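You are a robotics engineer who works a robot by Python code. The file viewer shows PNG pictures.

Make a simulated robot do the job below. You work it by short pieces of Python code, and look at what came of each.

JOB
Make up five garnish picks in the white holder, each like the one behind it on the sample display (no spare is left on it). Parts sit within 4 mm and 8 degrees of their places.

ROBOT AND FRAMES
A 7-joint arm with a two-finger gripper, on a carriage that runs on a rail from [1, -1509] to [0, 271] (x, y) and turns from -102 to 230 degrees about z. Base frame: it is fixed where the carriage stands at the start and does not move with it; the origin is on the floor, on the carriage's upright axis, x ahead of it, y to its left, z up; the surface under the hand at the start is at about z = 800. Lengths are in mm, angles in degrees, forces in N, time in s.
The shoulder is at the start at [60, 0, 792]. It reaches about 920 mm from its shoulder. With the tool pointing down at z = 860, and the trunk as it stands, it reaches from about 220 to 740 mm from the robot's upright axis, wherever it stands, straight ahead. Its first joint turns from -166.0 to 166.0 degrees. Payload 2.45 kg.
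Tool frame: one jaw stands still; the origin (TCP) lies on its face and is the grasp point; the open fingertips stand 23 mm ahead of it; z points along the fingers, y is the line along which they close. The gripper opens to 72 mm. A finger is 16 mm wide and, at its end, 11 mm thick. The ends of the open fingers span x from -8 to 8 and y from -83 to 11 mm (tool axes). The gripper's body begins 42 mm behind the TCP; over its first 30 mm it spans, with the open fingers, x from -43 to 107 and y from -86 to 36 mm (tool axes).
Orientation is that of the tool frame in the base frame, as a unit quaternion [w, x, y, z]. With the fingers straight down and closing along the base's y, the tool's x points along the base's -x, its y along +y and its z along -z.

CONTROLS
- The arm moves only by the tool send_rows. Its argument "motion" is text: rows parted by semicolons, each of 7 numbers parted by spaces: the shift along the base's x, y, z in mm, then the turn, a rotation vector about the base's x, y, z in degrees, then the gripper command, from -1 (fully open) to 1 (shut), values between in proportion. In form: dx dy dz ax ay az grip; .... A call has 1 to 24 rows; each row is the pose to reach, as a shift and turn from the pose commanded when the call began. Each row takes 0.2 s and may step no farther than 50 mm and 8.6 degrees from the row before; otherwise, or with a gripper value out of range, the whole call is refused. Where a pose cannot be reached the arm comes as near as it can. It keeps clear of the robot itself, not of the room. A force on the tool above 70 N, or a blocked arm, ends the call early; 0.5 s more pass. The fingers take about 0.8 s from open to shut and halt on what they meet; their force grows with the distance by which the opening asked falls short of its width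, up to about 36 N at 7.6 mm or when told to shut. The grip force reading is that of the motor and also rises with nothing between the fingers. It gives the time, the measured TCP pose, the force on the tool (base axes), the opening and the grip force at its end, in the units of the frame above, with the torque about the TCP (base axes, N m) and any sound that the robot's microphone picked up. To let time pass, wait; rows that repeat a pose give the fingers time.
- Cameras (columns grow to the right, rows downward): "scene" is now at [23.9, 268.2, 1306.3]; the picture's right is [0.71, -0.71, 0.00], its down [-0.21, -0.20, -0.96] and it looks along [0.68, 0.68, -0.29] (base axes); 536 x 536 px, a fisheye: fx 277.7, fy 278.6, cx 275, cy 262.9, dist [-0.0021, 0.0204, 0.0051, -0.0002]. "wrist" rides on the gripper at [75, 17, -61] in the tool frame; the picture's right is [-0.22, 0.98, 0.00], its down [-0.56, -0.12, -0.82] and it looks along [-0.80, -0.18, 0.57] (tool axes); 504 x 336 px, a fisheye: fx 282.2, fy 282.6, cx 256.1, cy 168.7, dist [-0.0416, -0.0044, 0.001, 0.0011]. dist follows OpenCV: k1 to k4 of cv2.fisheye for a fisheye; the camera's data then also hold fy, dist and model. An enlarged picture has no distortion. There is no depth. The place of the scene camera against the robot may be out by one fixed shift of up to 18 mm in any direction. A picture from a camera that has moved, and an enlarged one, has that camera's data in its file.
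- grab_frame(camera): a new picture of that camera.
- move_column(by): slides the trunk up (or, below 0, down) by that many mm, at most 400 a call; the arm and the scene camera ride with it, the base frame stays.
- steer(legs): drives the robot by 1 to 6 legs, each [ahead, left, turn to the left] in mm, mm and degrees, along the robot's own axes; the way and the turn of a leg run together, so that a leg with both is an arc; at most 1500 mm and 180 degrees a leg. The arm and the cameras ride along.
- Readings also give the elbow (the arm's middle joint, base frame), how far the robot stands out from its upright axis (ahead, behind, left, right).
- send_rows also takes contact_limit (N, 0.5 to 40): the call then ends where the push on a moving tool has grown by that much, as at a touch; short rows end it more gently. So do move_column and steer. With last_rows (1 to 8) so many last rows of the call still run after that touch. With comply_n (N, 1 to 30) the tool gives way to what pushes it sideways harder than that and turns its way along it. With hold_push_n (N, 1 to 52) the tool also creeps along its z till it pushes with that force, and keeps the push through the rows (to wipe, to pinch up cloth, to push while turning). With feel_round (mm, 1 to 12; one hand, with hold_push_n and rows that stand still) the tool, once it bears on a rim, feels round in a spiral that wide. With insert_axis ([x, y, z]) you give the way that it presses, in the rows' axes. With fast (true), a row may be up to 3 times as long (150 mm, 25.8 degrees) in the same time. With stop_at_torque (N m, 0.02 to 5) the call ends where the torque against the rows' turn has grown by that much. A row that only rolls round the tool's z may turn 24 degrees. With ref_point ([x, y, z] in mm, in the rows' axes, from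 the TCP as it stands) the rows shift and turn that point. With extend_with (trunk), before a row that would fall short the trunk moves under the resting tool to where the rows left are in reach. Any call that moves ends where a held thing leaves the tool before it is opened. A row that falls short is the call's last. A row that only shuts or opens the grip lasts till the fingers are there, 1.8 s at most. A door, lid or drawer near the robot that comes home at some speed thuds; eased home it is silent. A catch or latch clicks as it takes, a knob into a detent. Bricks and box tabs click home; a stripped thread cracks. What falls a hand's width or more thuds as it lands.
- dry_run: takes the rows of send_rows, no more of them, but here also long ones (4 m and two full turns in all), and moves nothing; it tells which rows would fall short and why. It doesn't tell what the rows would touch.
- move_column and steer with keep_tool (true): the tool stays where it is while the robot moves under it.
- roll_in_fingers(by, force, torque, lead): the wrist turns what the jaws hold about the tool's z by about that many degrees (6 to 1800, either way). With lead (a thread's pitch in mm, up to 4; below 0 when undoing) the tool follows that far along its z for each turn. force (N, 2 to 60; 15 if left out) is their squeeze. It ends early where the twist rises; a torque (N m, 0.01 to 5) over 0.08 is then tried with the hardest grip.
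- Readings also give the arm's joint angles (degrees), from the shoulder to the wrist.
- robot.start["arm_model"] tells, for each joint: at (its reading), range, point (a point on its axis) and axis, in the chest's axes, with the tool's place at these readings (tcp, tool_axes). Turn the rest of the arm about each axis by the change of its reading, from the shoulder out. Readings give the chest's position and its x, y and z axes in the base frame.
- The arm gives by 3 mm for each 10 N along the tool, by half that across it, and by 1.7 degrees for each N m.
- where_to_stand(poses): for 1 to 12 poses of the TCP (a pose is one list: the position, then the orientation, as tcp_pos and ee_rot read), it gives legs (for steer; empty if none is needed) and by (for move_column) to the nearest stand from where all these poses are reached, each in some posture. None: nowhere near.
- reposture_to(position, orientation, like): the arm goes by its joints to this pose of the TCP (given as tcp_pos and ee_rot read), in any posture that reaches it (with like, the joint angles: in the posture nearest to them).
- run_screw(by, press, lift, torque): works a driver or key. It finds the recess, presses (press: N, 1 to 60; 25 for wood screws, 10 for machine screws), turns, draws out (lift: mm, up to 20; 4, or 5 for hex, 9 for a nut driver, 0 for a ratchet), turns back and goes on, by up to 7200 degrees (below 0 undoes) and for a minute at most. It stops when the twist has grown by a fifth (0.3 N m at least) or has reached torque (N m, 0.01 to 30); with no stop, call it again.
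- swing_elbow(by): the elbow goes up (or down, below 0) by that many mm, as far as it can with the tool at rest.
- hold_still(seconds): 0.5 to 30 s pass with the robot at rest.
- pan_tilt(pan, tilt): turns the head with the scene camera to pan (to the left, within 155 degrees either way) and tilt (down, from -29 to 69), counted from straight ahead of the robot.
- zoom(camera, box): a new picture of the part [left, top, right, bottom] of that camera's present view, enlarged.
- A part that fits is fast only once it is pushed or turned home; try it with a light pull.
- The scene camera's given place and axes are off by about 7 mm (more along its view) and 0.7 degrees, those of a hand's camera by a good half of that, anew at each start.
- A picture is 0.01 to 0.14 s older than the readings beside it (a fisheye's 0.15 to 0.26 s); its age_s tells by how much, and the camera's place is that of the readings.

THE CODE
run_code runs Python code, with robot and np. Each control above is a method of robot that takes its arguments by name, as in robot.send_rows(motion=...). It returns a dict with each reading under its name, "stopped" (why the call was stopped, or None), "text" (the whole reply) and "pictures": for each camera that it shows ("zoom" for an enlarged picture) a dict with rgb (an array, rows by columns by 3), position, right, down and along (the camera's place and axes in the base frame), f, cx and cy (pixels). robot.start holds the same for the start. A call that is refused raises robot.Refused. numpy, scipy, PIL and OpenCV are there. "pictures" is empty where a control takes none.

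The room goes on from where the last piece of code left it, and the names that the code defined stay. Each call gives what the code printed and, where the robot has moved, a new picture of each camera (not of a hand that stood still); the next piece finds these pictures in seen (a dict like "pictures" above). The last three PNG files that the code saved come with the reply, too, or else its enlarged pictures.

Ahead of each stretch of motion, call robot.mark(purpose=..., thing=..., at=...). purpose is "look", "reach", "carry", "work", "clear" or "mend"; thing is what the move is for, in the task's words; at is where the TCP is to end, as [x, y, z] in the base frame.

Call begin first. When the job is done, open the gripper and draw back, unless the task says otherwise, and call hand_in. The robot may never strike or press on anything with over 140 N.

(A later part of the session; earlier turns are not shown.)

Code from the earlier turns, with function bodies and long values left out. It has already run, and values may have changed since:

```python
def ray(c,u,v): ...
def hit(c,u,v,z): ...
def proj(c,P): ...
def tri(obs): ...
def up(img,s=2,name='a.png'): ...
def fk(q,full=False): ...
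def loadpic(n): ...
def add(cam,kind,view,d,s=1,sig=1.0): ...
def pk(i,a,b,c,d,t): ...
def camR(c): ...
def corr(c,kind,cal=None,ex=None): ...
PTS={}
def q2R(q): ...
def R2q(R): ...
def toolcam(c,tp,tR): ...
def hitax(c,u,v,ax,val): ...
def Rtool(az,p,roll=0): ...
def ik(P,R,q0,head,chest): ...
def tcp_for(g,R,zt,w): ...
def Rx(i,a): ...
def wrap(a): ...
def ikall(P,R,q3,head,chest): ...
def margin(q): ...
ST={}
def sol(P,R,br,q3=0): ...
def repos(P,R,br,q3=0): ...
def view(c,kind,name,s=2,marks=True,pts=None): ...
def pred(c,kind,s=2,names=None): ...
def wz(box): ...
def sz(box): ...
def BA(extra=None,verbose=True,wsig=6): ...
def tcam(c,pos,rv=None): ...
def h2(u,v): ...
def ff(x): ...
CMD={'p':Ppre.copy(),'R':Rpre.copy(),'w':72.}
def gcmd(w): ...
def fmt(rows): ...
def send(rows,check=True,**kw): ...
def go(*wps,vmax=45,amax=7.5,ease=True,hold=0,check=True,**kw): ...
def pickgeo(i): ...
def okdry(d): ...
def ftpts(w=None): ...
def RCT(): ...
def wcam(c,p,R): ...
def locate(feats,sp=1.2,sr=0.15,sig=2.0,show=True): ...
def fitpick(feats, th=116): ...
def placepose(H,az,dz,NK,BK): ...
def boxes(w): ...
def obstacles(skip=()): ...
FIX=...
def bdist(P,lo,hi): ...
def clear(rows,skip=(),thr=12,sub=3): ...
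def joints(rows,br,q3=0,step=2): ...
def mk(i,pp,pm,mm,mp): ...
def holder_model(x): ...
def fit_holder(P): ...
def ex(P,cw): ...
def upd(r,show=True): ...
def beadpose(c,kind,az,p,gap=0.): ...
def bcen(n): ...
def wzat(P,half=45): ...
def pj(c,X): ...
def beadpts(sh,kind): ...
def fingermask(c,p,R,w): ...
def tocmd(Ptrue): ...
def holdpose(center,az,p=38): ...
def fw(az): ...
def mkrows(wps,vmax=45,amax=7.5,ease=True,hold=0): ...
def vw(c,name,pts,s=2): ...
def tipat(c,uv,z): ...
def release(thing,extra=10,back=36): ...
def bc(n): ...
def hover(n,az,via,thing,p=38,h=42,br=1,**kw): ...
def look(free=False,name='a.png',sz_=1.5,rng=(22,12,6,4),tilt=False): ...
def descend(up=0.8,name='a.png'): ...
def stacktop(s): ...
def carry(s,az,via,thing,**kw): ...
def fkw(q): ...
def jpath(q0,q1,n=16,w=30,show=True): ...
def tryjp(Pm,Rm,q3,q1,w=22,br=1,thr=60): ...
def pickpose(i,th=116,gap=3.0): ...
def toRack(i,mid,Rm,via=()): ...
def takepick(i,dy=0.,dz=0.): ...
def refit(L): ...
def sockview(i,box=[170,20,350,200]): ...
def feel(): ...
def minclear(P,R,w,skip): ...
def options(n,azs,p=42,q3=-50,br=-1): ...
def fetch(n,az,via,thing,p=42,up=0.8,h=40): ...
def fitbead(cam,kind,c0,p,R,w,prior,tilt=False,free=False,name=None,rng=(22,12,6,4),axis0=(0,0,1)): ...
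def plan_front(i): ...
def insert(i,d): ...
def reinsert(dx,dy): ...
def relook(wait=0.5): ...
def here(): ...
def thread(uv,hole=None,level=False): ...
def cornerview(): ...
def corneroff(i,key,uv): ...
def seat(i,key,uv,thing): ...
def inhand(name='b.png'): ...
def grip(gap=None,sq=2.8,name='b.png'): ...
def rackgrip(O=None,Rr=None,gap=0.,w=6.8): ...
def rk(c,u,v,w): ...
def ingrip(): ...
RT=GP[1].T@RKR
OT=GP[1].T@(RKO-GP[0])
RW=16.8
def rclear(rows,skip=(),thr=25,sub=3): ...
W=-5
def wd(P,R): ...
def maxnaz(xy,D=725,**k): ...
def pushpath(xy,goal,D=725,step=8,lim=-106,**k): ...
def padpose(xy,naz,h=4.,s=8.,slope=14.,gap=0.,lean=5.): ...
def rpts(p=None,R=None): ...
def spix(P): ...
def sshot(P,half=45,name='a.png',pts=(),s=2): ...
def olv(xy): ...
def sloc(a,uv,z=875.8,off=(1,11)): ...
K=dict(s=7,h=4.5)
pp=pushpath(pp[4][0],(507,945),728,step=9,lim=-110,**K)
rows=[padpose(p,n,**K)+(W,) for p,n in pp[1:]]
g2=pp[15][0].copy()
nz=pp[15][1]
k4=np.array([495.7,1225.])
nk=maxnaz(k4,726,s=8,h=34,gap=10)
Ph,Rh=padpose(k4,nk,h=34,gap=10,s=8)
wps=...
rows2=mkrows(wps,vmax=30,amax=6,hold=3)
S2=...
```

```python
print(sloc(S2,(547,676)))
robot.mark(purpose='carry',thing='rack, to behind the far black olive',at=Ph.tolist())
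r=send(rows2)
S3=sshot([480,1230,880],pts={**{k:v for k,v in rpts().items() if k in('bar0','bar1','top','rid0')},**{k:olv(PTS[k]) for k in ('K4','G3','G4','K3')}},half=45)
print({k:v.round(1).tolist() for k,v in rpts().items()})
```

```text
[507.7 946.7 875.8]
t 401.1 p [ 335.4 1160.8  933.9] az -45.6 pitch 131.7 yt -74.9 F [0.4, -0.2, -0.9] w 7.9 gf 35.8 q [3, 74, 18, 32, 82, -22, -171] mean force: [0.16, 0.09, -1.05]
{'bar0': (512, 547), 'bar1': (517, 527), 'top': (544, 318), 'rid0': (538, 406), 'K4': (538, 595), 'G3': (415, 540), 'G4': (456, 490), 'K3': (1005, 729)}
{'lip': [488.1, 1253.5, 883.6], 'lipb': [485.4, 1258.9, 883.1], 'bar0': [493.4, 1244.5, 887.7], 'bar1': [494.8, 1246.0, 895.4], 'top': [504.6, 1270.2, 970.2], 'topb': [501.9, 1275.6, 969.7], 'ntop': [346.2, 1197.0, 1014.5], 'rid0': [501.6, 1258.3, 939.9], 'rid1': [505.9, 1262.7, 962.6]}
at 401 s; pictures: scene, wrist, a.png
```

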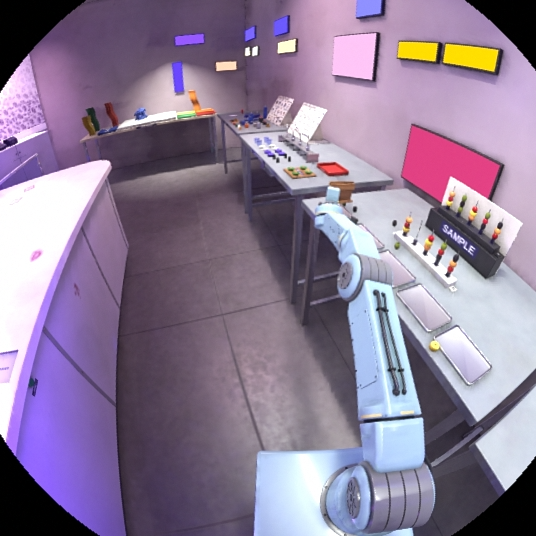

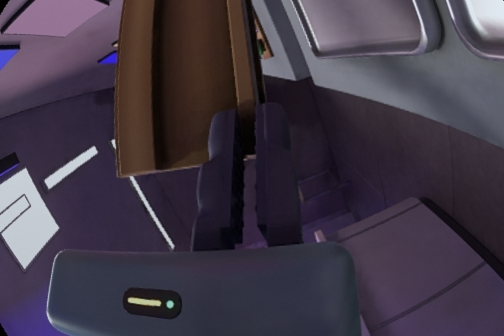

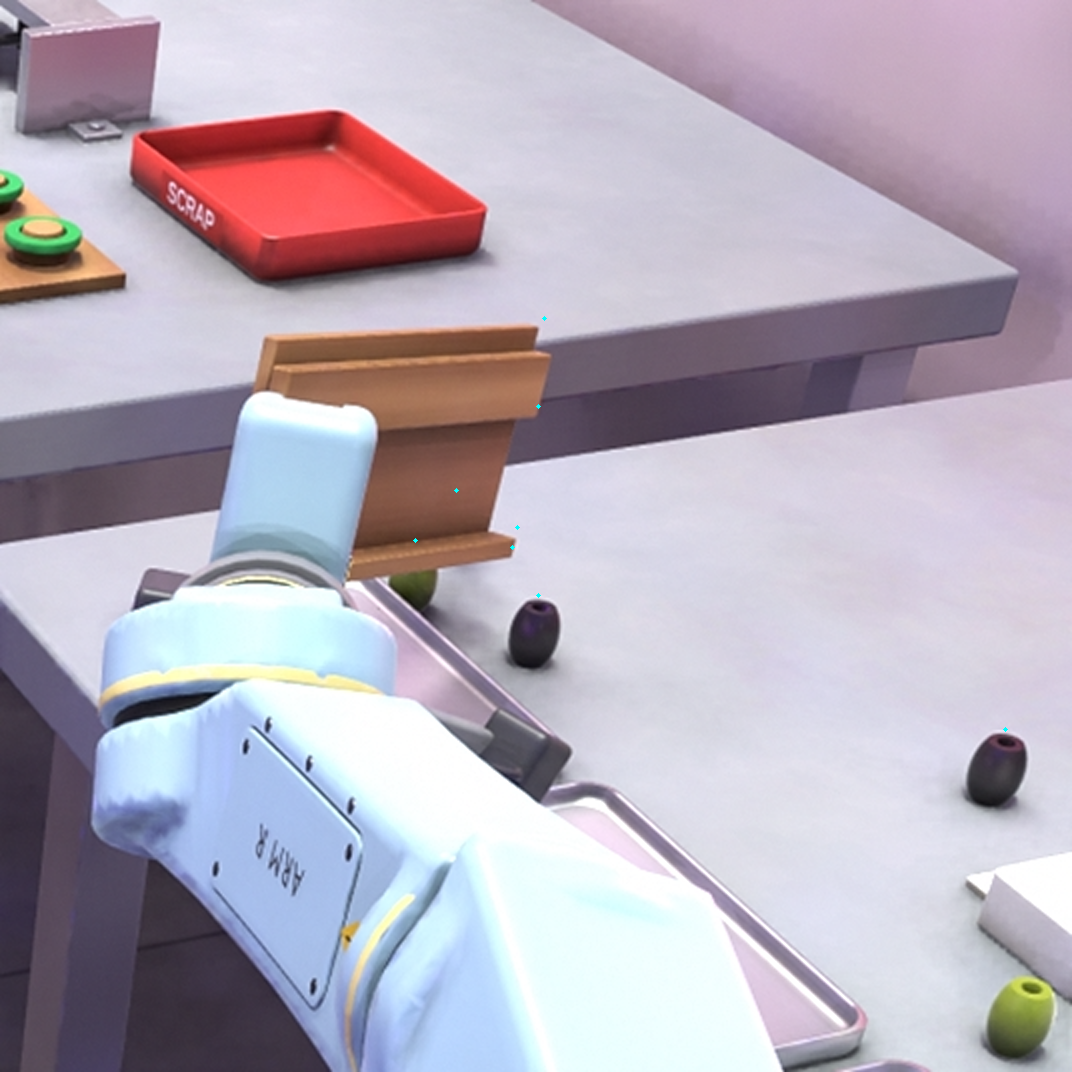

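```python
RIMS=[k for k in FIX if k.startswith('rim')]
def rimgap(P,R):
    O=P+R@OT;Rr=R@RT;g=np.array([[u,v,w] for u in np.arange(0,180.1,1) for v,w in ((-3.2,0),(-3.2,6),(0,RW))])@Rr.T+O
    return min(bdist(g,*FIX[k]).min() for k in RIMS)
def lowpose(xy,naz,hmin=4.5,marg=2.,**k):
    for h in np.arange(hmin,20,.5):
        P,R=padpose(xy,naz,h=h,**k)
        if rimgap(P,R)>=marg: return P,R,h
pp=pushpath(k4,(508,987),726,step=10,lim=-104,s=9,h=6);print([(int(p[0]),int(p[1]),int(n)) for p,n in pp])
n0=pp[0][1]
pre=[padpose(k4,nk+(n0-nk)*t,s=9,h=h,gap=g)+(W,) for t,h,g in ((0,28,10),(.2,19,9),(.4,12,7),(.7,8.5,4))]
L=[lowpose(p,n,s=9) for p,n in pp];print([l[2] for l in L])
rows=pre+[(l[0],l[1],W) for l in L];print(len(rows),[round(wd(r[0],r[1])) for r in rows])
clear(rows,thr=20);rclear(rows,thr=20);print(robot.dry_run(motion=fmt(rows[:24]))['text'])
```

```text
[(495, 1225, -66), (499, 1215, -68), (503, 1206, -71), (506, 1197, -73), (509, 1187, -75), (511, 1177, -77), (514, 1168, -79), (515, 1158, -81), (517, 1148, -83), (518, 1138, -85), (519, 1128, -87), (519, 1118, -89), (519, 1108, -91), (519, 1098, -93), (519, 1088, -95), (518, 1078, -97), (516, 1068, -98), (515, 1058, -99), (513, 1048, -97), (512, 1038, -95), (511, 1028, -94), (510, 1018, -94), (509, 1009, -94), (509, 999, -94), (508, 989, -94), (507, 979, -94)]
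[np.float64(5.5), np.float64(4.5), np.float64(4.5), np.float64(4.5), np.float64(4.5), np.float64(4.5), np.float64(4.5), np.float64(4.5), np.float64(4.5), np.float64(4.5), np.float64(4.5), np.float64(4.5), np.float64(4.5), np.float64(4.5), np.float64(4.5), np.float64(4.5), np.float64(4.5), np.float64(4.5), np.float64(4.5), np.float64(4.5), np.float64(4.5), np.float64(4.5), np.float64(4.5), np.float64(4.5), np.float64(4.5), np.float64(4.5)]
30 [726, 726, 726, 726, 726, 725, 725, 726, 725, 726, 725, 725, 725, 725, 725, 726, 726, 725, 726, 725, 725, 718, 697, 679, 664, 654, 644, 634, 624, 615]
clearance {('cam', 'rimL3'): (8.4, 17), ('cam', 'table'): (18.6, 29), ('cam', 'rimN3'): (17.0, 22), ('cam', 'rimL2'): (15.3, 24), ('cam', 'rimF2'): (15.6, 24)}
rack clearance {'K4': (-9.5, 5, 'bar'), 'G3': (18.2, 2, 'base'), 'rimR4': (2.7, 5, 'base'), 'table': (4.5, 5, 'base'), 'rimN4': (9.6, 16, 'base'), 'rimR3': (7.0, 29, 'base'), 'rimF3': (9.9, 18, 'base')}
every row is in reach
at 401 s; pictures: scene, wrist
```

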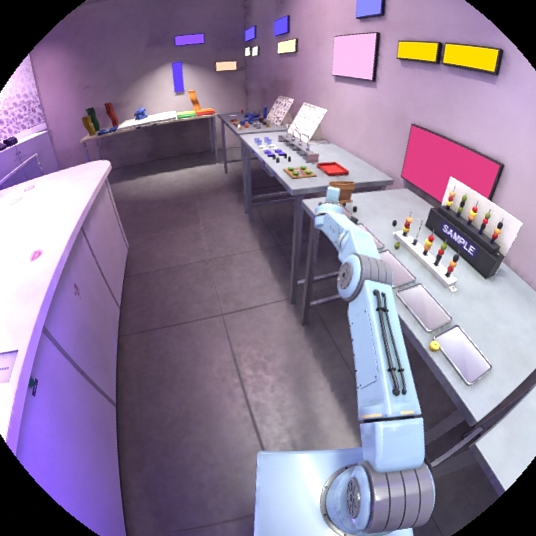

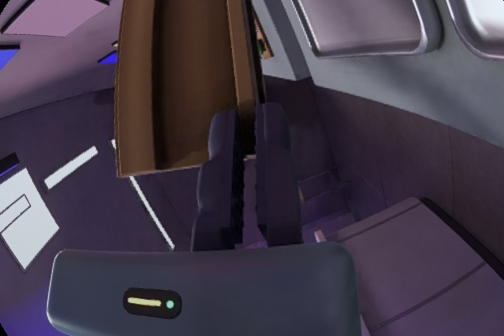

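```python
rows=[(p+[0,0,1.0 if i<8 else .5],R,w) for i,(p,R,w) in enumerate(rows)]
robot.mark(purpose='work',thing='far black olive, pushed into reach with the rack',at=rows[-2][0].tolist())
r=send(rows[:11]+[rows[10]]*2,contact_limit=2.5)
S3=sshot([500,1180,880],pts={**{k:v for k,v in rpts().items() if k in('bar0','bar1','top','rid0')},'K4':olv(pp[6][0]),**{k:olv(PTS[k]) for k in ('G3','G4','K3')}},half=45)
print({k:v.round(1).tolist() for k,v in rpts().items()},pp[6])
```

```text
t 404.1 p [ 346.6 1141.3  906.3] az -60.6 pitch 130.7 yt -75.2 F [0.6, 0.5, -0.8] w 7.9 gf 36.2 q [0, 76, 17, 30, 87, -42, -160] mean force: [-0.19, 0.15, -0.86]
{'bar0': (526, 621), 'bar1': (533, 602), 'top': (580, 398), 'rid0': (565, 484), 'K4': (533, 604), 'G3': (294, 492), 'G4': (334, 443), 'K3': (871, 676)}
{'lip': [519.0, 1189.2, 857.2], 'lipb': [517.9, 1195.1, 856.7], 'bar0': [521.7, 1179.0, 861.3], 'bar1': [523.4, 1180.0, 869.0], 'top': [538.8, 1200.7, 943.9], 'topb': [537.8, 1206.6, 943.4], 'ntop': [366.3, 1173.2, 987.0], 'rid0': [532.9, 1190.1, 913.6], 'rid1': [538.1, 1193.2, 936.3]} (array([ 514.2, 1168. ]), np.float64(-79.5))
at 404 s; pictures: scene, wrist, a.png
```

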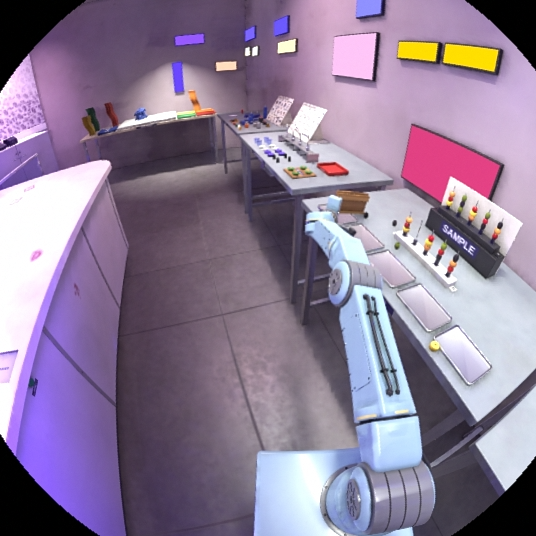

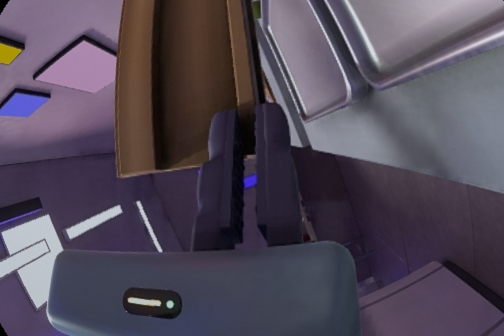

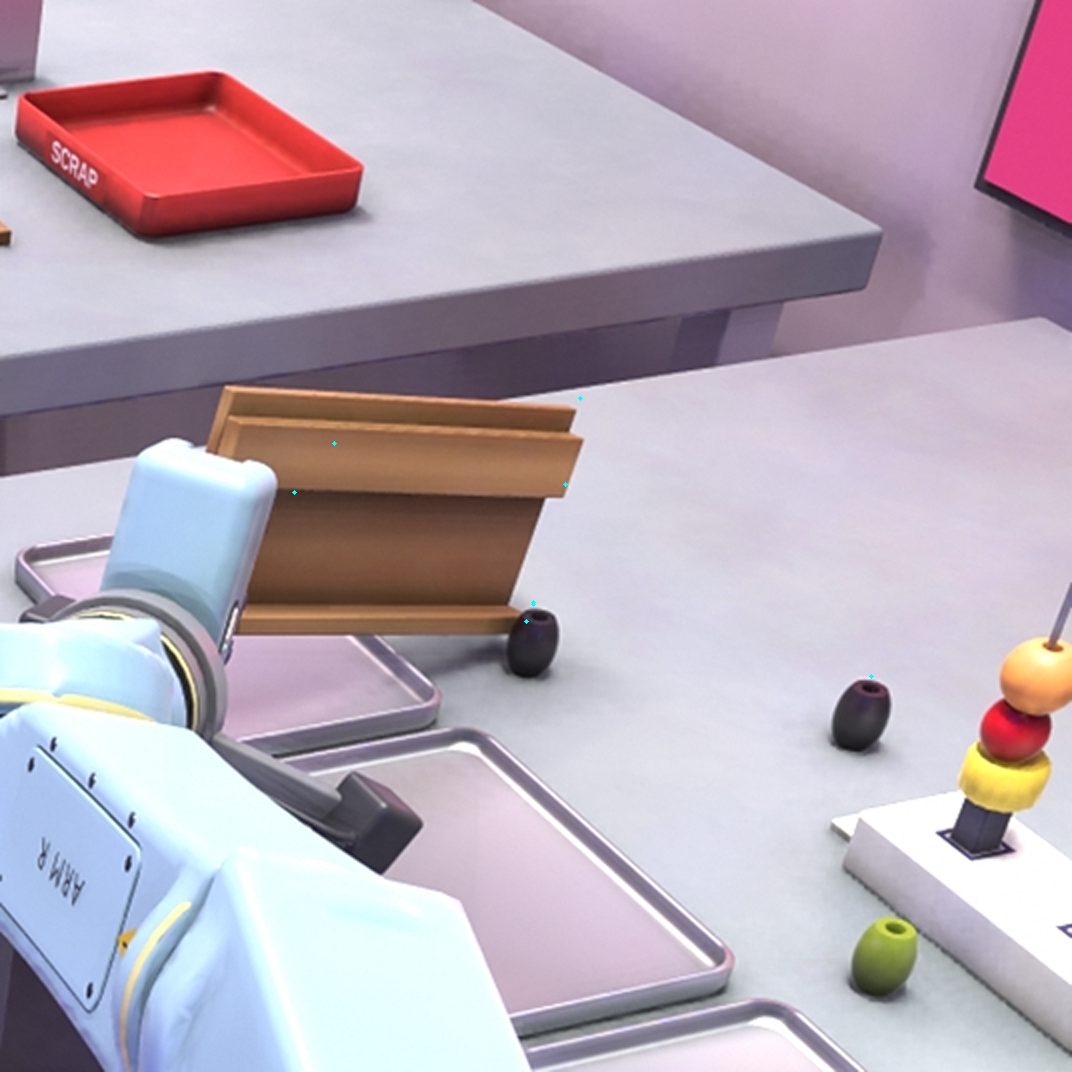

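```python
k=sloc(S3,(538,616),off=(0,11));print(k)
pp=pushpath(k[:2],(508,992),726,step=10,lim=-104,s=9,h=5);print([(int(p[0]),int(p[1]),int(n)) for p,n in pp])
rows=[padpose(p,n,s=9,h=5)+(W,) for p,n in pp[1:]];clear(rows,thr=15);rclear(rows,thr=20)
r=send(rows[:10]+[rows[9]]*2,contact_limit=2.5)
S3=sshot([510,1080,880],pts={**{k:v for k,v in rpts().items() if k in('bar0','bar1','top','rid0')},'K4':olv(pp[10][0]),**{k:olv(PTS[k]) for k in ('G2','K3')},'C':PTS['C_mp']},half=45)
print(rpts()['bar0'],pp[10])
```

```text
[ 515.7 1167.1  875.8]
[(515, 1167, -79), (517, 1157, -81), (518, 1147, -83), (519, 1137, -85), (520, 1127, -87), (521, 1117, -89), (521, 1107, -91), (520, 1097, -93), (520, 1087, -95), (519, 1077, -97), (518, 1067, -99), (516, 1057, -100), (514, 1047, -98), (513, 1038, -96), (512, 1028, -96), (510, 1018, -96), (509, 1008, -96), (508, 998, -96), (507, 988, -96)]
clearance {('cam', 'rimL3'): (8.9, 6)}
rack clearance {'table': (5.0, 0, 'base'), 'rimR4': (8.0, 0, 'base'), 'rimN4': (10.3, 5, 'base'), 'rimR3': (7.8, 17, 'base'), 'rimF3': (10.7, 7, 'base')}
t 406.8 p [ 351.  1096.4  904.6] az -79.5 pitch 129.7 yt -75.4 F [-0.9, -0.1, -0.8] w 7.9 gf 35.9 q [-2, 76, 17, 30, 98, -66, -149] mean force: [0.14, -0.45, -1.1]
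{'bar0': (532, 627), 'bar1': (541, 608), 'top': (619, 404), 'rid0': (590, 491), 'K4': (529, 604), 'G2': (720, 780), 'K3': (696, 552), 'C': (688, 674)}
[ 528.8 1074.   860. ] (array([ 518.1, 1067.6]), np.float64(-99.0))
at 407 s; pictures: scene, wrist, a.png
```

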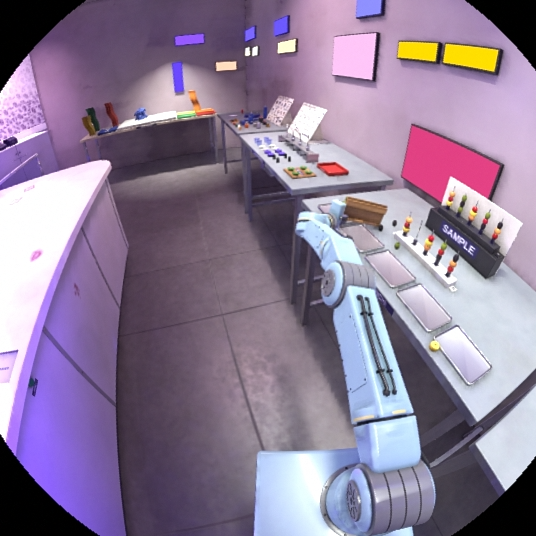

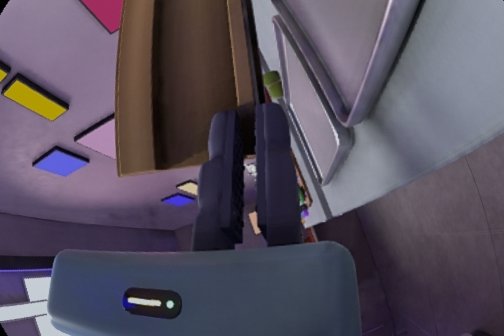

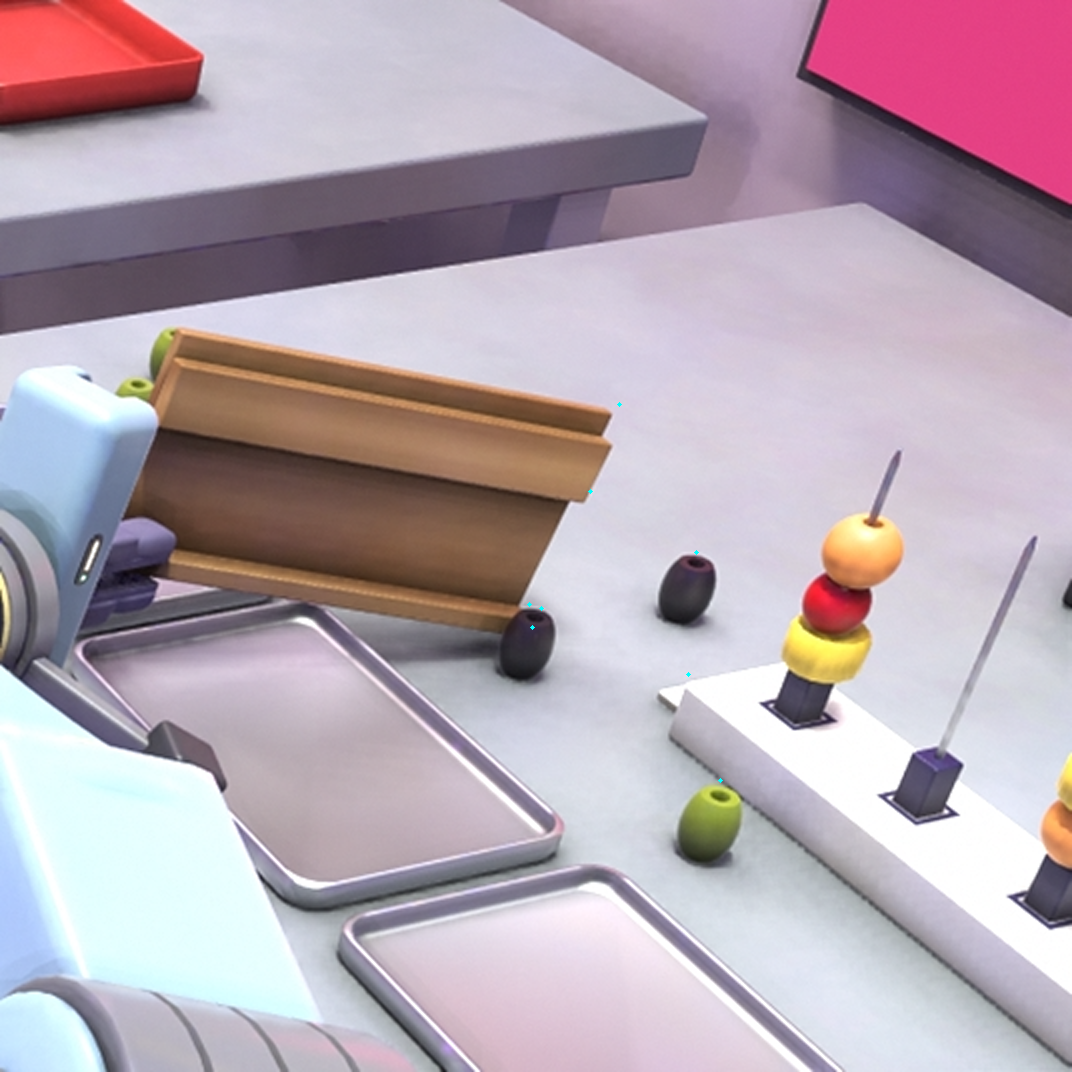

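```python
k=sloc(S3,(535,617),off=(-1,12));print(k)
pp=pushpath(k[:2],(506,992),726,step=10,lim=-106,s=10,h=5);print([(int(p[0]),int(p[1]),int(n)) for p,n in pp])
rows=[padpose(p,n,s=10,h=5)+(W,) for p,n in pp[1:]];clear(rows,thr=15);rclear(rows,thr=20)
r=send(rows+[rows[-1]]*2,contact_limit=2.5)
PTS['K4'][:2]=pp[-1][0]
S3=sshot([510,1000,880],pts={**{k:v for k,v in rpts().items() if k in('bar0','bar1','top','rid0')},**{k:olv(PTS[k]) for k in ('K4','G2','K3')},'C':PTS['C_mp']},half=45)
print(rpts()['bar0'],pp[-1])
```

```text
[ 520.1 1066.4  875.8]
[(520, 1066, -99), (518, 1056, -101), (516, 1046, -102), (514, 1036, -100), (512, 1027, -100), (510, 1017, -100), (508, 1007, -100), (507, 997, -100), (505, 987, -100)]
clearance {}
rack clearance {'table': (5.0, 0, 'base'), 'rimR3': (8.2, 7, 'base')}
t 410.4 p [ 341.6 1022.2  904.4] az -82.1 pitch 131.5 yt -75.1 F [0.2, -0.4, -0.6] w 7.9 gf 35.8 q [0, 61, 12, 67, 93, -70, -124] mean force: [0.07, -0.07, -1.35]
{'bar0': (494, 616), 'bar1': (504, 597), 'top': (592, 390), 'rid0': (559, 479), 'K4': (489, 594), 'G2': (570, 649), 'K3': (547, 427), 'C': (539, 546)}
[518.4 994.8 858.8] (array([505.2, 987.8]), np.float64(-100.5879118824674))
at 410 s; pictures: scene, wrist, a.png
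```

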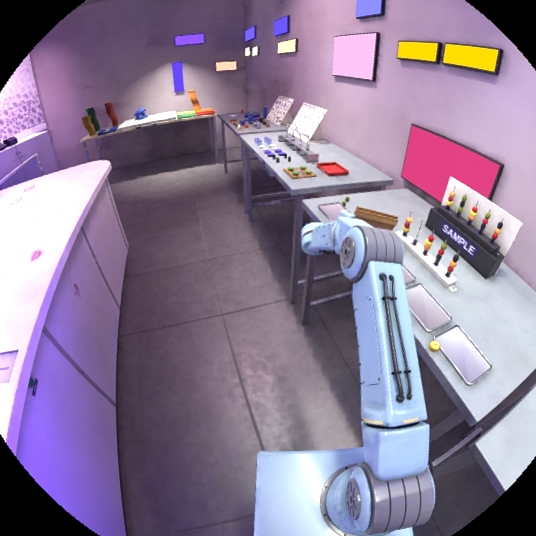

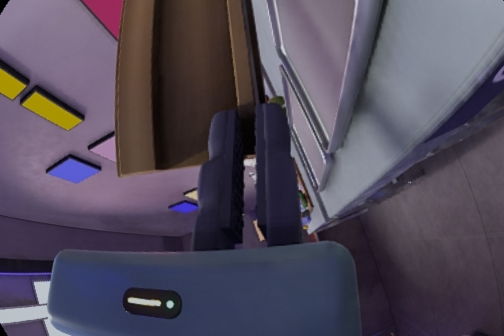

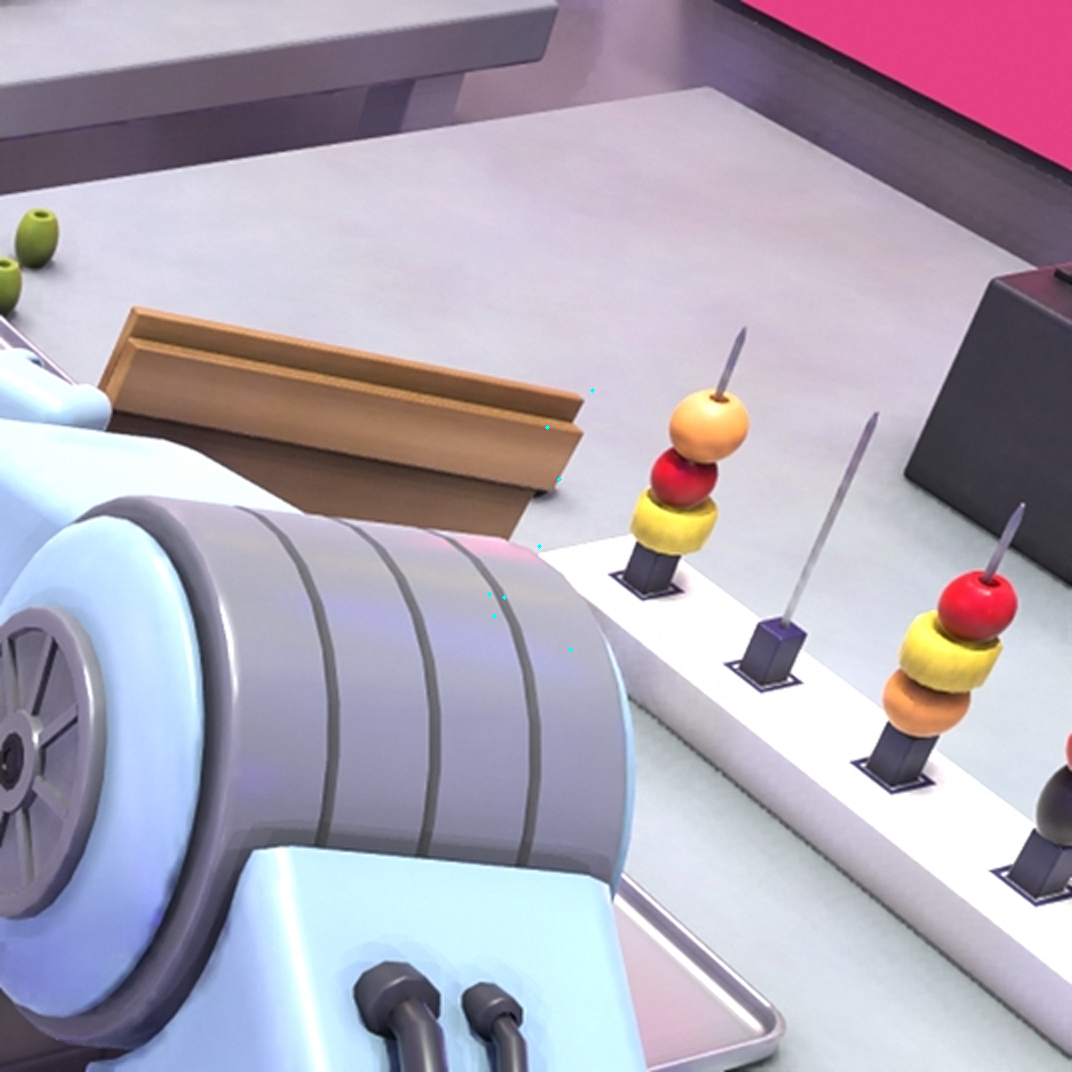

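```python
k4e,nz=pp[-1];g3=np.array([474.,1281.])
for sl in (14,12):
  for ln in (0,3):
    for s in (7,9):
        print(sl,ln,s,[maxnaz(g3,D,s=s,h=11,slope=sl,lean=ln,gap=g) for D in (726,729) for g in (0,5)])
for n3 in (-40,-43,-46):
    Ph,Rh=padpose(g3,n3,h=30,gap=6,s=8,slope=13,lean=0)
    wps=[padpose(k4e,nz,s=4,h=9,gap=4)+(W,),padpose(k4e,nz+4,s=-10,h=40,gap=10)+(W,),padpose((490,1120),-82,h=50)+(W,),padpose((478,1240),-56,h=44,lean=2)+(W,),(Ph,Rh,W)]
    rows2=mkrows(wps,vmax=30,amax=6,hold=3);print(n3,len(rows2),[round(wd(r[0],r[1])) for r in rows2]);print(robot.dry_run(motion=fmt(rows2))['text'])
clear(rows2,thr=25);rclear(rows2,thr=25);joints(rows2,-1,15,2)
```

```text
14 0 7 [np.float64(-47.5), np.float64(-44.5), np.float64(-50.5), np.float64(-48.5)]
14 0 9 [np.float64(-44.0), None, np.float64(-48.75), np.float64(-46.25)]
14 3 7 [np.float64(-44.75), None, np.float64(-48.5), np.float64(-46.5)]
14 3 9 [None, None, np.float64(-46.5), np.float64(-43.5)]
12 0 7 [np.float64(-49.75), np.float64(-47.75), np.float64(-52.0), np.float64(-50.25)]
12 0 9 [np.float64(-48.0), np.float64(-45.5), np.float64(-50.75), np.float64(-48.75)]
12 3 7 [np.float64(-48.25), np.float64(-46.0), np.float64(-50.75), np.float64(-49.0)]
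12 3 9 [np.float64(-46.25), np.float64(-43.0), np.float64(-49.5), np.float64(-47.25)]
-40 17 [656, 646, 650, 666, 684, 686, 688, 693, 700, 707, 713, 719, 724, 725, 725, 725, 725]
every row is in reach
-43 17 [656, 647, 648, 664, 681, 686, 687, 691, 697, 705, 713, 719, 724, 726, 726, 726, 726]
every row is in reach
-46 16 [656, 646, 650, 666, 684, 686, 688, 693, 700, 710, 719, 725, 727, 727, 727, 727]
every row is in reach
clearance {('cam', 'table'): (21.0, 0)}
rack clearance {'K4': (1.7, 0, 'bar'), 'holder': (23.9, 0, 'base'), 'table': (6.9, 0, 'base'), 'rimR3': (9.4, 0, 'base'), 'G3': (14.4, 11, 'bar'), 'rimR4': (19.9, 12, 'base'), 'rimF4': (19.9, 12, 'base')}
0 [   1.   61.   15.   65.   92.  -72. -125.] 0.0
2 [   1.   57.   15.   67.   88.  -65. -129.] 0.0
4 [   1.   62.   15.   54.   82.  -49. -142.] 0.0
6 [   3.   64.   15.   52.   68.  -34. -141.] 0.0
8 [   5.   67.   15.   47.   47.  -18. -134.] 0.0
10 [  7.  73.  15.  34. -24.  -6. -72.] 0.0
12 [  7.  77.  15.  26. -85.  -7. -10.] 0.0
14 [  7.  77.  15.  26. -85.  -7. -10.] 0.0
15 [  7.  77.  15.  26. -85.  -7. -10.] 0.0
at 410 s; pictures: scene, wrist
```

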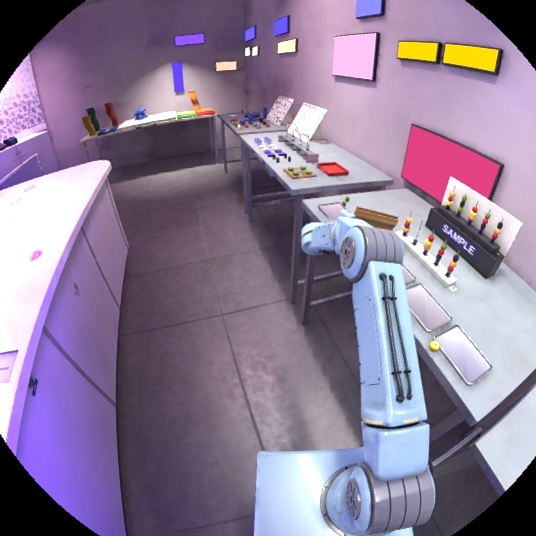

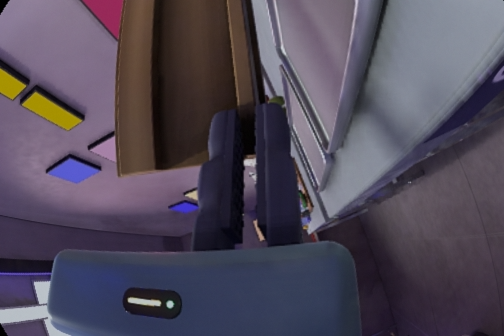

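```python
Ph,Rh=padpose(g3,-47,h=31,gap=6,s=8,slope=12.5,lean=0)
wps=[padpose(k4e,nz,s=4,h=9,gap=4)+(W,),padpose(k4e,nz+4,s=-10,h=40,gap=10)+(W,),padpose((490,1120),-82,h=50)+(W,),padpose((478,1240),-56,h=46,lean=2)+(W,),(Ph,Rh,W)]
rows2=mkrows(wps,vmax=26,amax=5,hold=3);print(len(rows2),wd(Ph,Rh))
robot.mark(purpose='carry',thing='rack, to behind the farthest needed green olive',at=Ph.tolist())
r=send(rows2)
def perr(): 
    a,b=rpts(),rpts(CMD['p'],CMD['R']);print('far corner',a['bar0'].round(1),'lip h %.1f'%(min(a['lip'][2],a['lipb'][2])-850.4),'err',(a['bar0']-b['bar0']).round(1),'rim gap %.1f'%rimgap(ST['p'],ST['R']),'wd %.1f'%wd(ST['p'],ST['R']))
perr()
S3=sshot([480,1280,880],pts={**{k:v for k,v in rpts().items() if k in('bar0','bar1','top','rid0')},'G3':olv(g3),**{k:olv(PTS[k]) for k in ('G4',)}},half=45)
S4=sshot([510,1000,880],name='b.png',pts={**{k:olv(PTS[k]) for k in ('K4','G2','K3')},'C':PTS['C_mp']},half=45)
```

```text
18 727.1733252167015
t 414.1 p [ 343.4 1167.8  921.7] az -47.4 pitch 161.3 yt -77.5 F [-0.3, 0.5, -1.0] w 7.9 gf 35.9 q [11, 79, 38, 28, 20, -1, -141] mean force: [0.0, 0.29, -1.0]
far corner [ 468.  1298.1  881.8] lip h 28.2 err [-1.3  0.3 -2.7] rim gap 18.3 wd 726.8
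{'bar0': (453, 564), 'bar1': (457, 545), 'top': (475, 341), 'rid0': (473, 427), 'G3': (485, 594), 'G4': (523, 542)}
{'K4': (490, 604), 'G2': (571, 659), 'K3': (547, 437), 'C': (539, 556)}
at 414 s; pictures: scene, wrist, a.png, b.png
```

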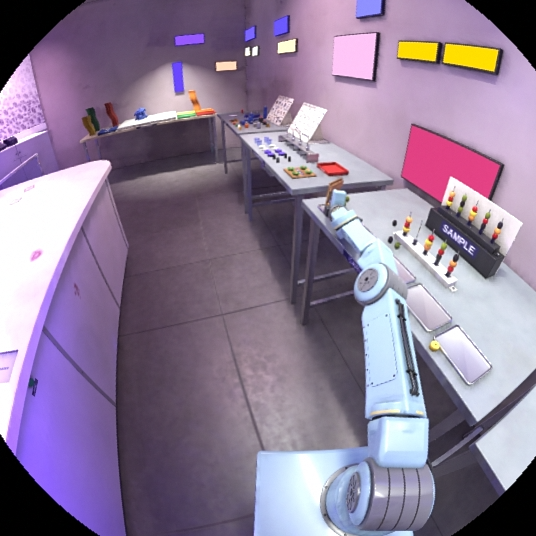

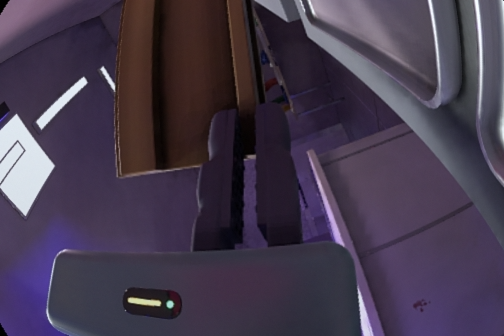

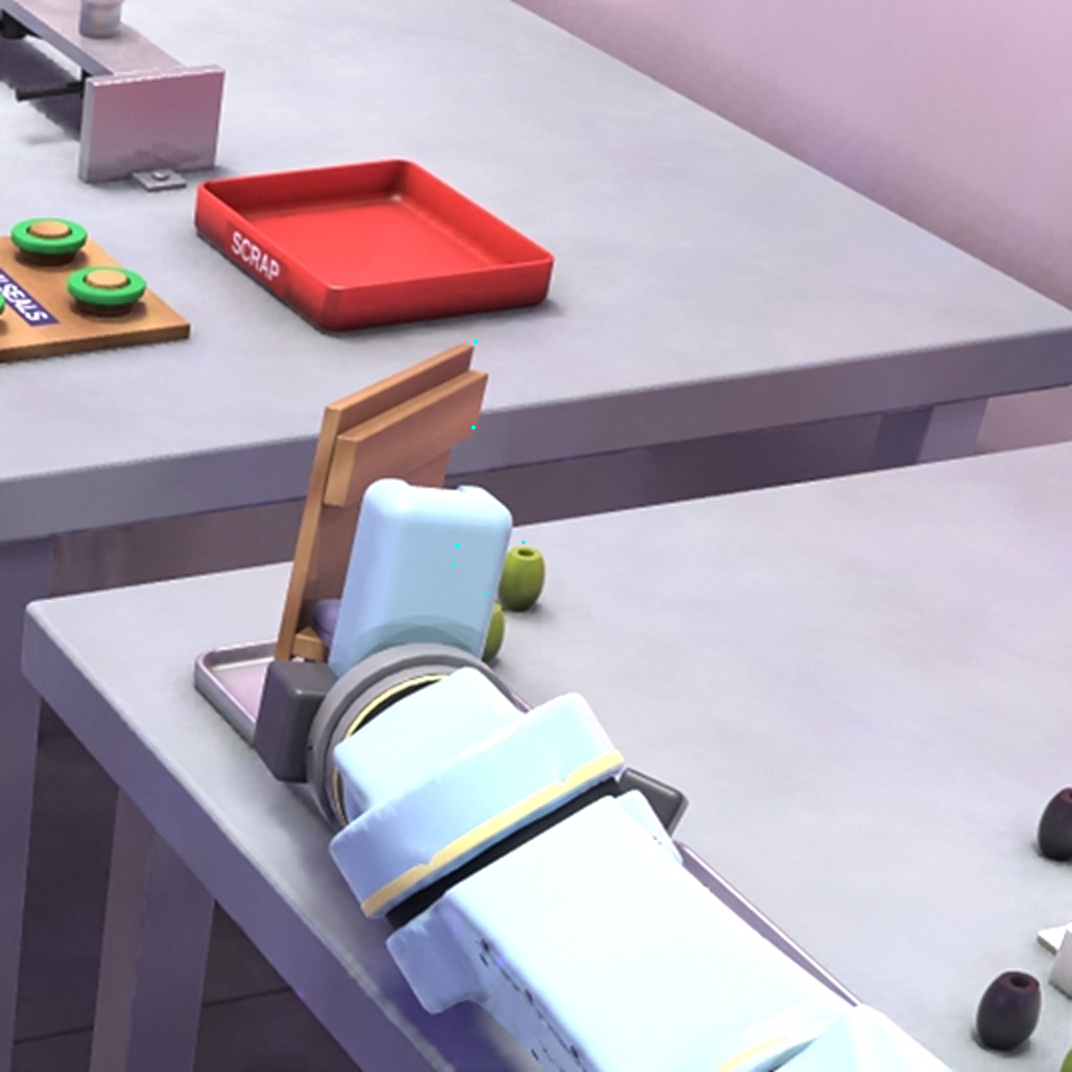

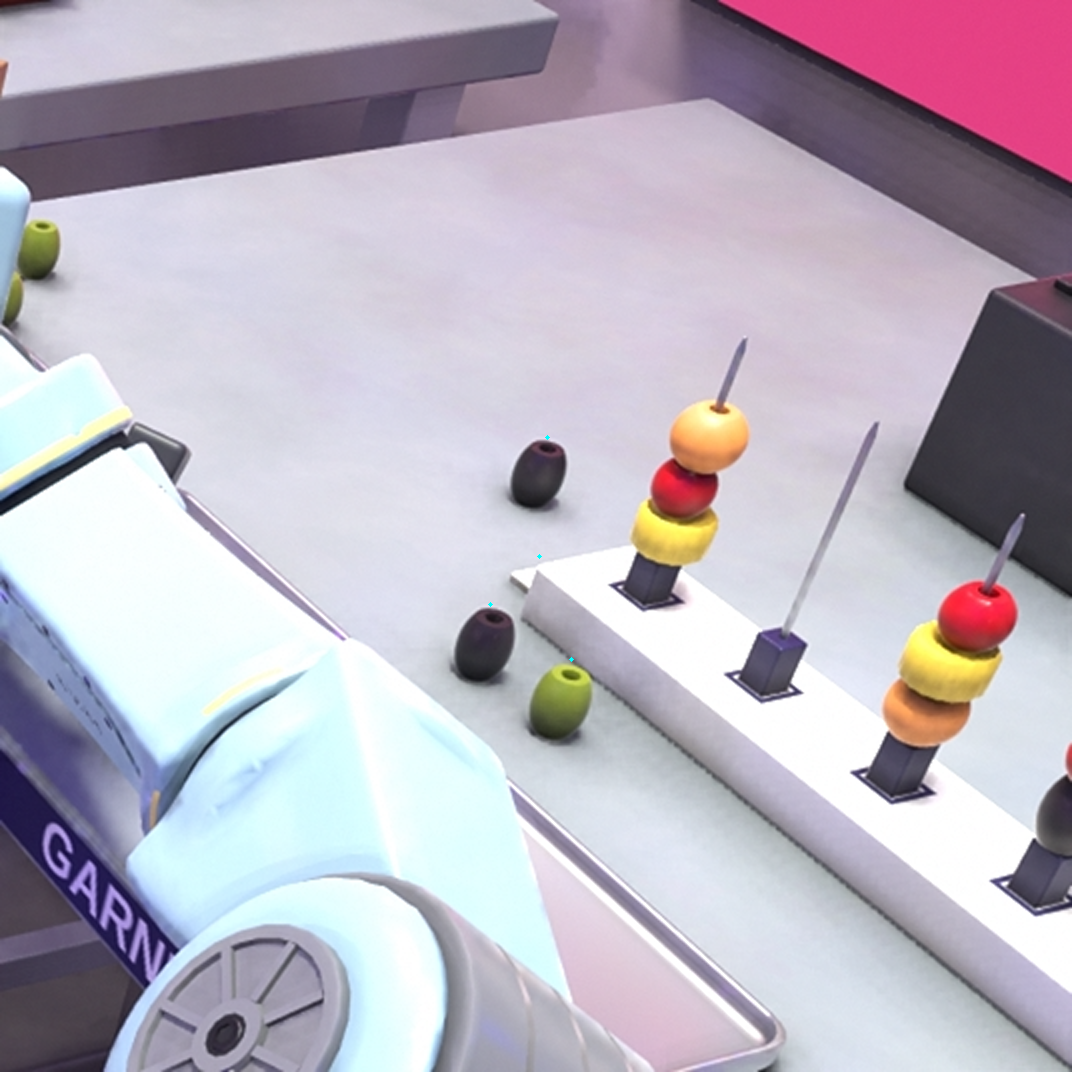

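```python
g3=np.array([473.,1280.3]);G=dict(s=9,slope=12.5,lean=0)
rows=[padpose(g3,-47,h=h,gap=g,**G)+(W,) for h,g in ((28,6),(24,5.5),(20,5),(17,4.5),(15,4),(13.8,4),(13.8,4),(13.8,4))]
print([round(wd(r[0],r[1])) for r in rows]);clear(rows,thr=25);rclear(rows,thr=25);print(ST['r']['ft_torque'])
robot.mark(purpose='work',thing='farthest needed green olive, pushed into reach with the rack',at=padpose((509,1028),-100)[0].tolist())
r=send(rows,contact_limit=2);perr();print(r['ft_torque'])
S3=sshot([480,1280,880],pts={**{k:v for k,v in rpts().items() if k in('bar0','bar1','top','rid0')},'G3':olv(g3),**{k:olv(PTS[k]) for k in ('G4',)}},half=45)
```

```text
[727, 727, 727, 726, 726, 726, 726, 726]
clearance {('wrist', 'rimL3'): (9.5, 7), ('cam', 'rimF3'): (16.6, 7), ('cam', 'table'): (11.2, 7), ('ring', 'rimL3'): (14.9, 5), ('block', 'rimL3'): (17.3, 7), ('block', 'rimF3'): (17.4, 5), ('wrist', 'table'): (19.6, 7), ('cam', 'rimL3'): (21.1, 5)}
rack clearance {'G3': (5.3, 5, 'bar'), 'rimR4': (3.7, 5, 'base'), 'rimF4': (3.7, 5, 'base'), 'table': (13.8, 7, 'base')}
[-0.08, 0.07, 0.01]
t 415.9 p [ 346.1 1166.5  905.5] az -47.4 pitch 161.3 yt -77.5 F [0.0, 0.0, -0.4] w 7.9 gf 36.0 q [12, 81, 44, 29, 17, -3, -142] mean force: [0.44, 0.01, -0.6]
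far corner [ 470.7 1296.8  865.6] lip h 12.0 err [ 0.3  0.5 -1.7] rim gap 2.2 wd 726.6
[-0.09, 0.02, -0.04]
{'bar0': (454, 601), 'bar1': (458, 582), 'top': (476, 381), 'rid0': (474, 465), 'G3': (483, 595), 'G4': (523, 542)}
at 416 s; pictures: scene, wrist, a.png
```

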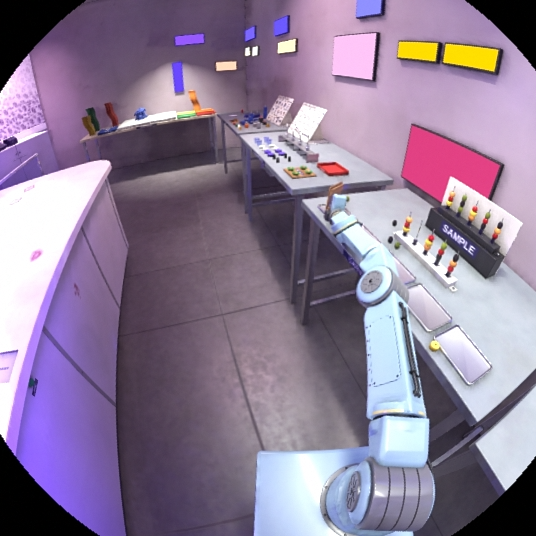

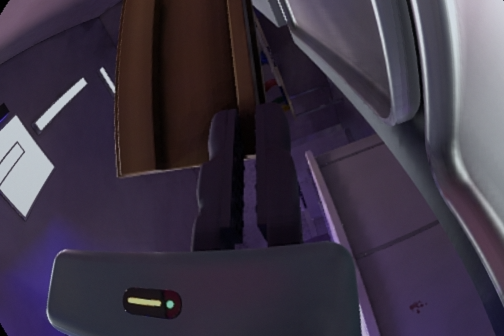

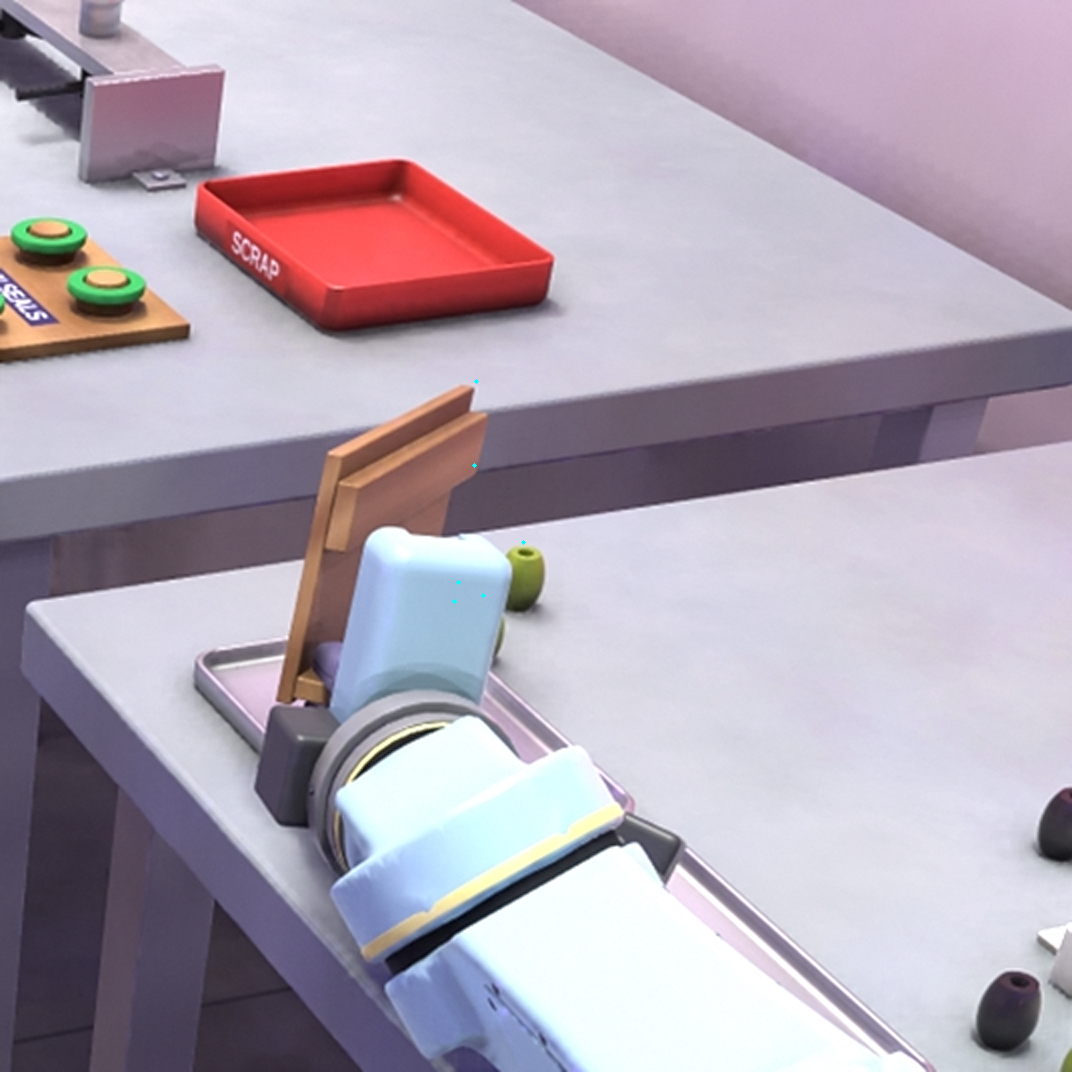

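```python
def g3path(xy,goal,d0=0.,D=728,steps=None,s=9):
    xy=np.array(xy,float);d=d0;out=[]
    for i in range(60):
        t=np.clip((d-25)/70,0,1);kw=dict(s=s,slope=12.5+1.5*np.clip(d/50,0,1),lean=5*t)
        m=maxnaz(xy,D,h=8,**kw);e=np.array(goal)-xy
        naz=max(m,np.degrees(np.arctan2(-min(-e[1],45),e[0])),-106) if e[1]<-2 else out[-1][1]
        P,R,h=lowpose(xy,naz,hmin=5.5,marg=2.6,**kw);out.append((xy.copy(),naz,P,R,h,d))
        if e[1]>=-2: break
        st=3 if d<8 else (5 if d<24 else 10);d+=st;xy=xy+st*np.array([np.cos(np.radians(naz)),np.sin(np.radians(naz))])
    return out
gp=g3path(g3,(509,1032));print([(int(o[0][0]),int(o[0][1]),int(o[1]),float(o[4])) for o in gp])
rows=[padpose(g3,-48,h=13,gap=2,**G)+(W,)]+[(o[2],o[3],W) for o in gp]
clear(rows,thr=15);rclear(rows,thr=15);print(robot.dry_run(motion=fmt(rows[:24]))['text'])
```

```text
[(473, 1280, -50, 13.0), (474, 1277, -51, 13.0), (476, 1275, -52, 13.0), (478, 1273, -53, 12.0), (481, 1269, -55, 11.0), (484, 1265, -56, 10.0), (487, 1260, -57, 9.0), (492, 1252, -60, 7.5), (497, 1243, -62, 6.0), (502, 1235, -64, 5.5), (506, 1225, -66, 5.5), (510, 1216, -68, 5.5), (514, 1207, -70, 5.5), (517, 1198, -72, 5.5), (520, 1188, -74, 5.5), (523, 1178, -77, 5.5), (525, 1169, -79, 5.5), (527, 1159, -81, 5.5), (528, 1149, -83, 5.5), (529, 1139, -85, 5.5), (530, 1129, -87, 5.5), (531, 1119, -89, 5.5), (531, 1109, -91, 5.5), (531, 1099, -93, 5.5), (530, 1089, -94, 5.5), (530, 1079, -96, 5.5), (528, 1069, -98, 5.5), (527, 1059, -100, 5.5), (525, 1049, -102, 5.5), (523, 1040, -104, 5.5), (521, 1030, -104, 5.5)]
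clearance {('ring', 'rimL3'): (14.1, 1), ('wrist', 'rimL3'): (8.6, 1), ('cam', 'table'): (8.5, 7), ('cam', 'rimF3'): (13.9, 1), ('cam', 'rimL3'): (8.4, 8)}
rack clearance {'G3': (-8.8, 7, 'base'), 'table': (5.5, 15, 'base'), 'rimR4': (2.7, 7, 'base'), 'rimF4': (2.8, 1, 'base'), 'rimN4': (13.3, 23, 'base'), 'rimR3': (12.8, 31, 'base'), 'rimF3': (13.7, 25, 'base')}
every row is in reach
at 416 s; pictures: scene, wrist
```

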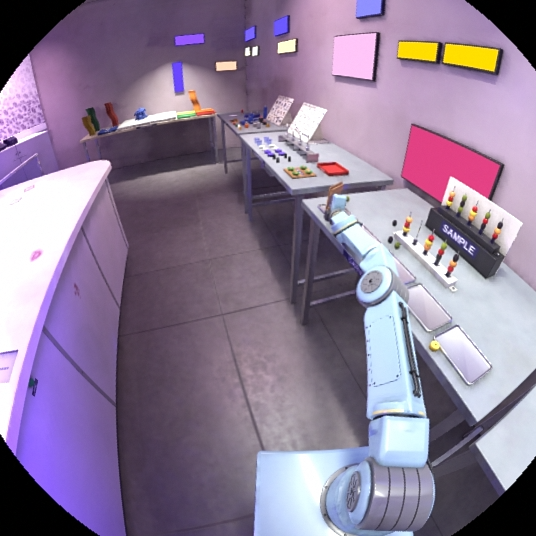

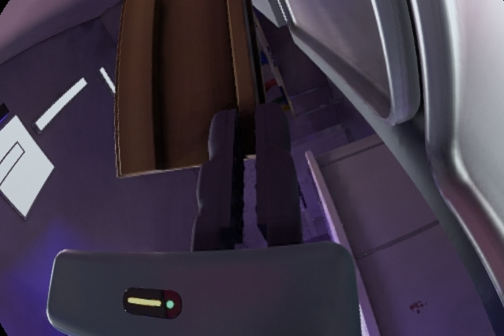

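```python
r=send(rows[:8]+[rows[7]]*2,contact_limit=2);perr();print(r['ft_torque'])
S3=sshot([490,1260,880],pts={**{k:v for k,v in rpts().items() if k in('bar0','bar1','top','rid0')},'G3':olv(gp[6][0]),**{k:olv(PTS[k]) for k in ('G4',)}},half=45)
```

```text
t 418.1 p [ 342.3 1168.6  904.5] az -57.8 pitch 160.2 yt -76.9 F [0.2, -0.1, -0.9] w 7.9 gf 36.0 q [3, 78, 10, 28, 52, -10, -138] mean force: [0.07, 0.42, -0.69]
far corner [ 488.9 1272.9  862.7] lip h 9.2 err [-0.9 -1.   0.2] rim gap 2.5 wd 726.3
[-0.07, 0.03, -0.01]
{'bar0': (465, 606), 'bar1': (470, 587), 'top': (500, 387), 'rid0': (493, 472), 'G3': (482, 591), 'G4': (466, 522)}
at 418 s; pictures: scene, wrist, a.png
```

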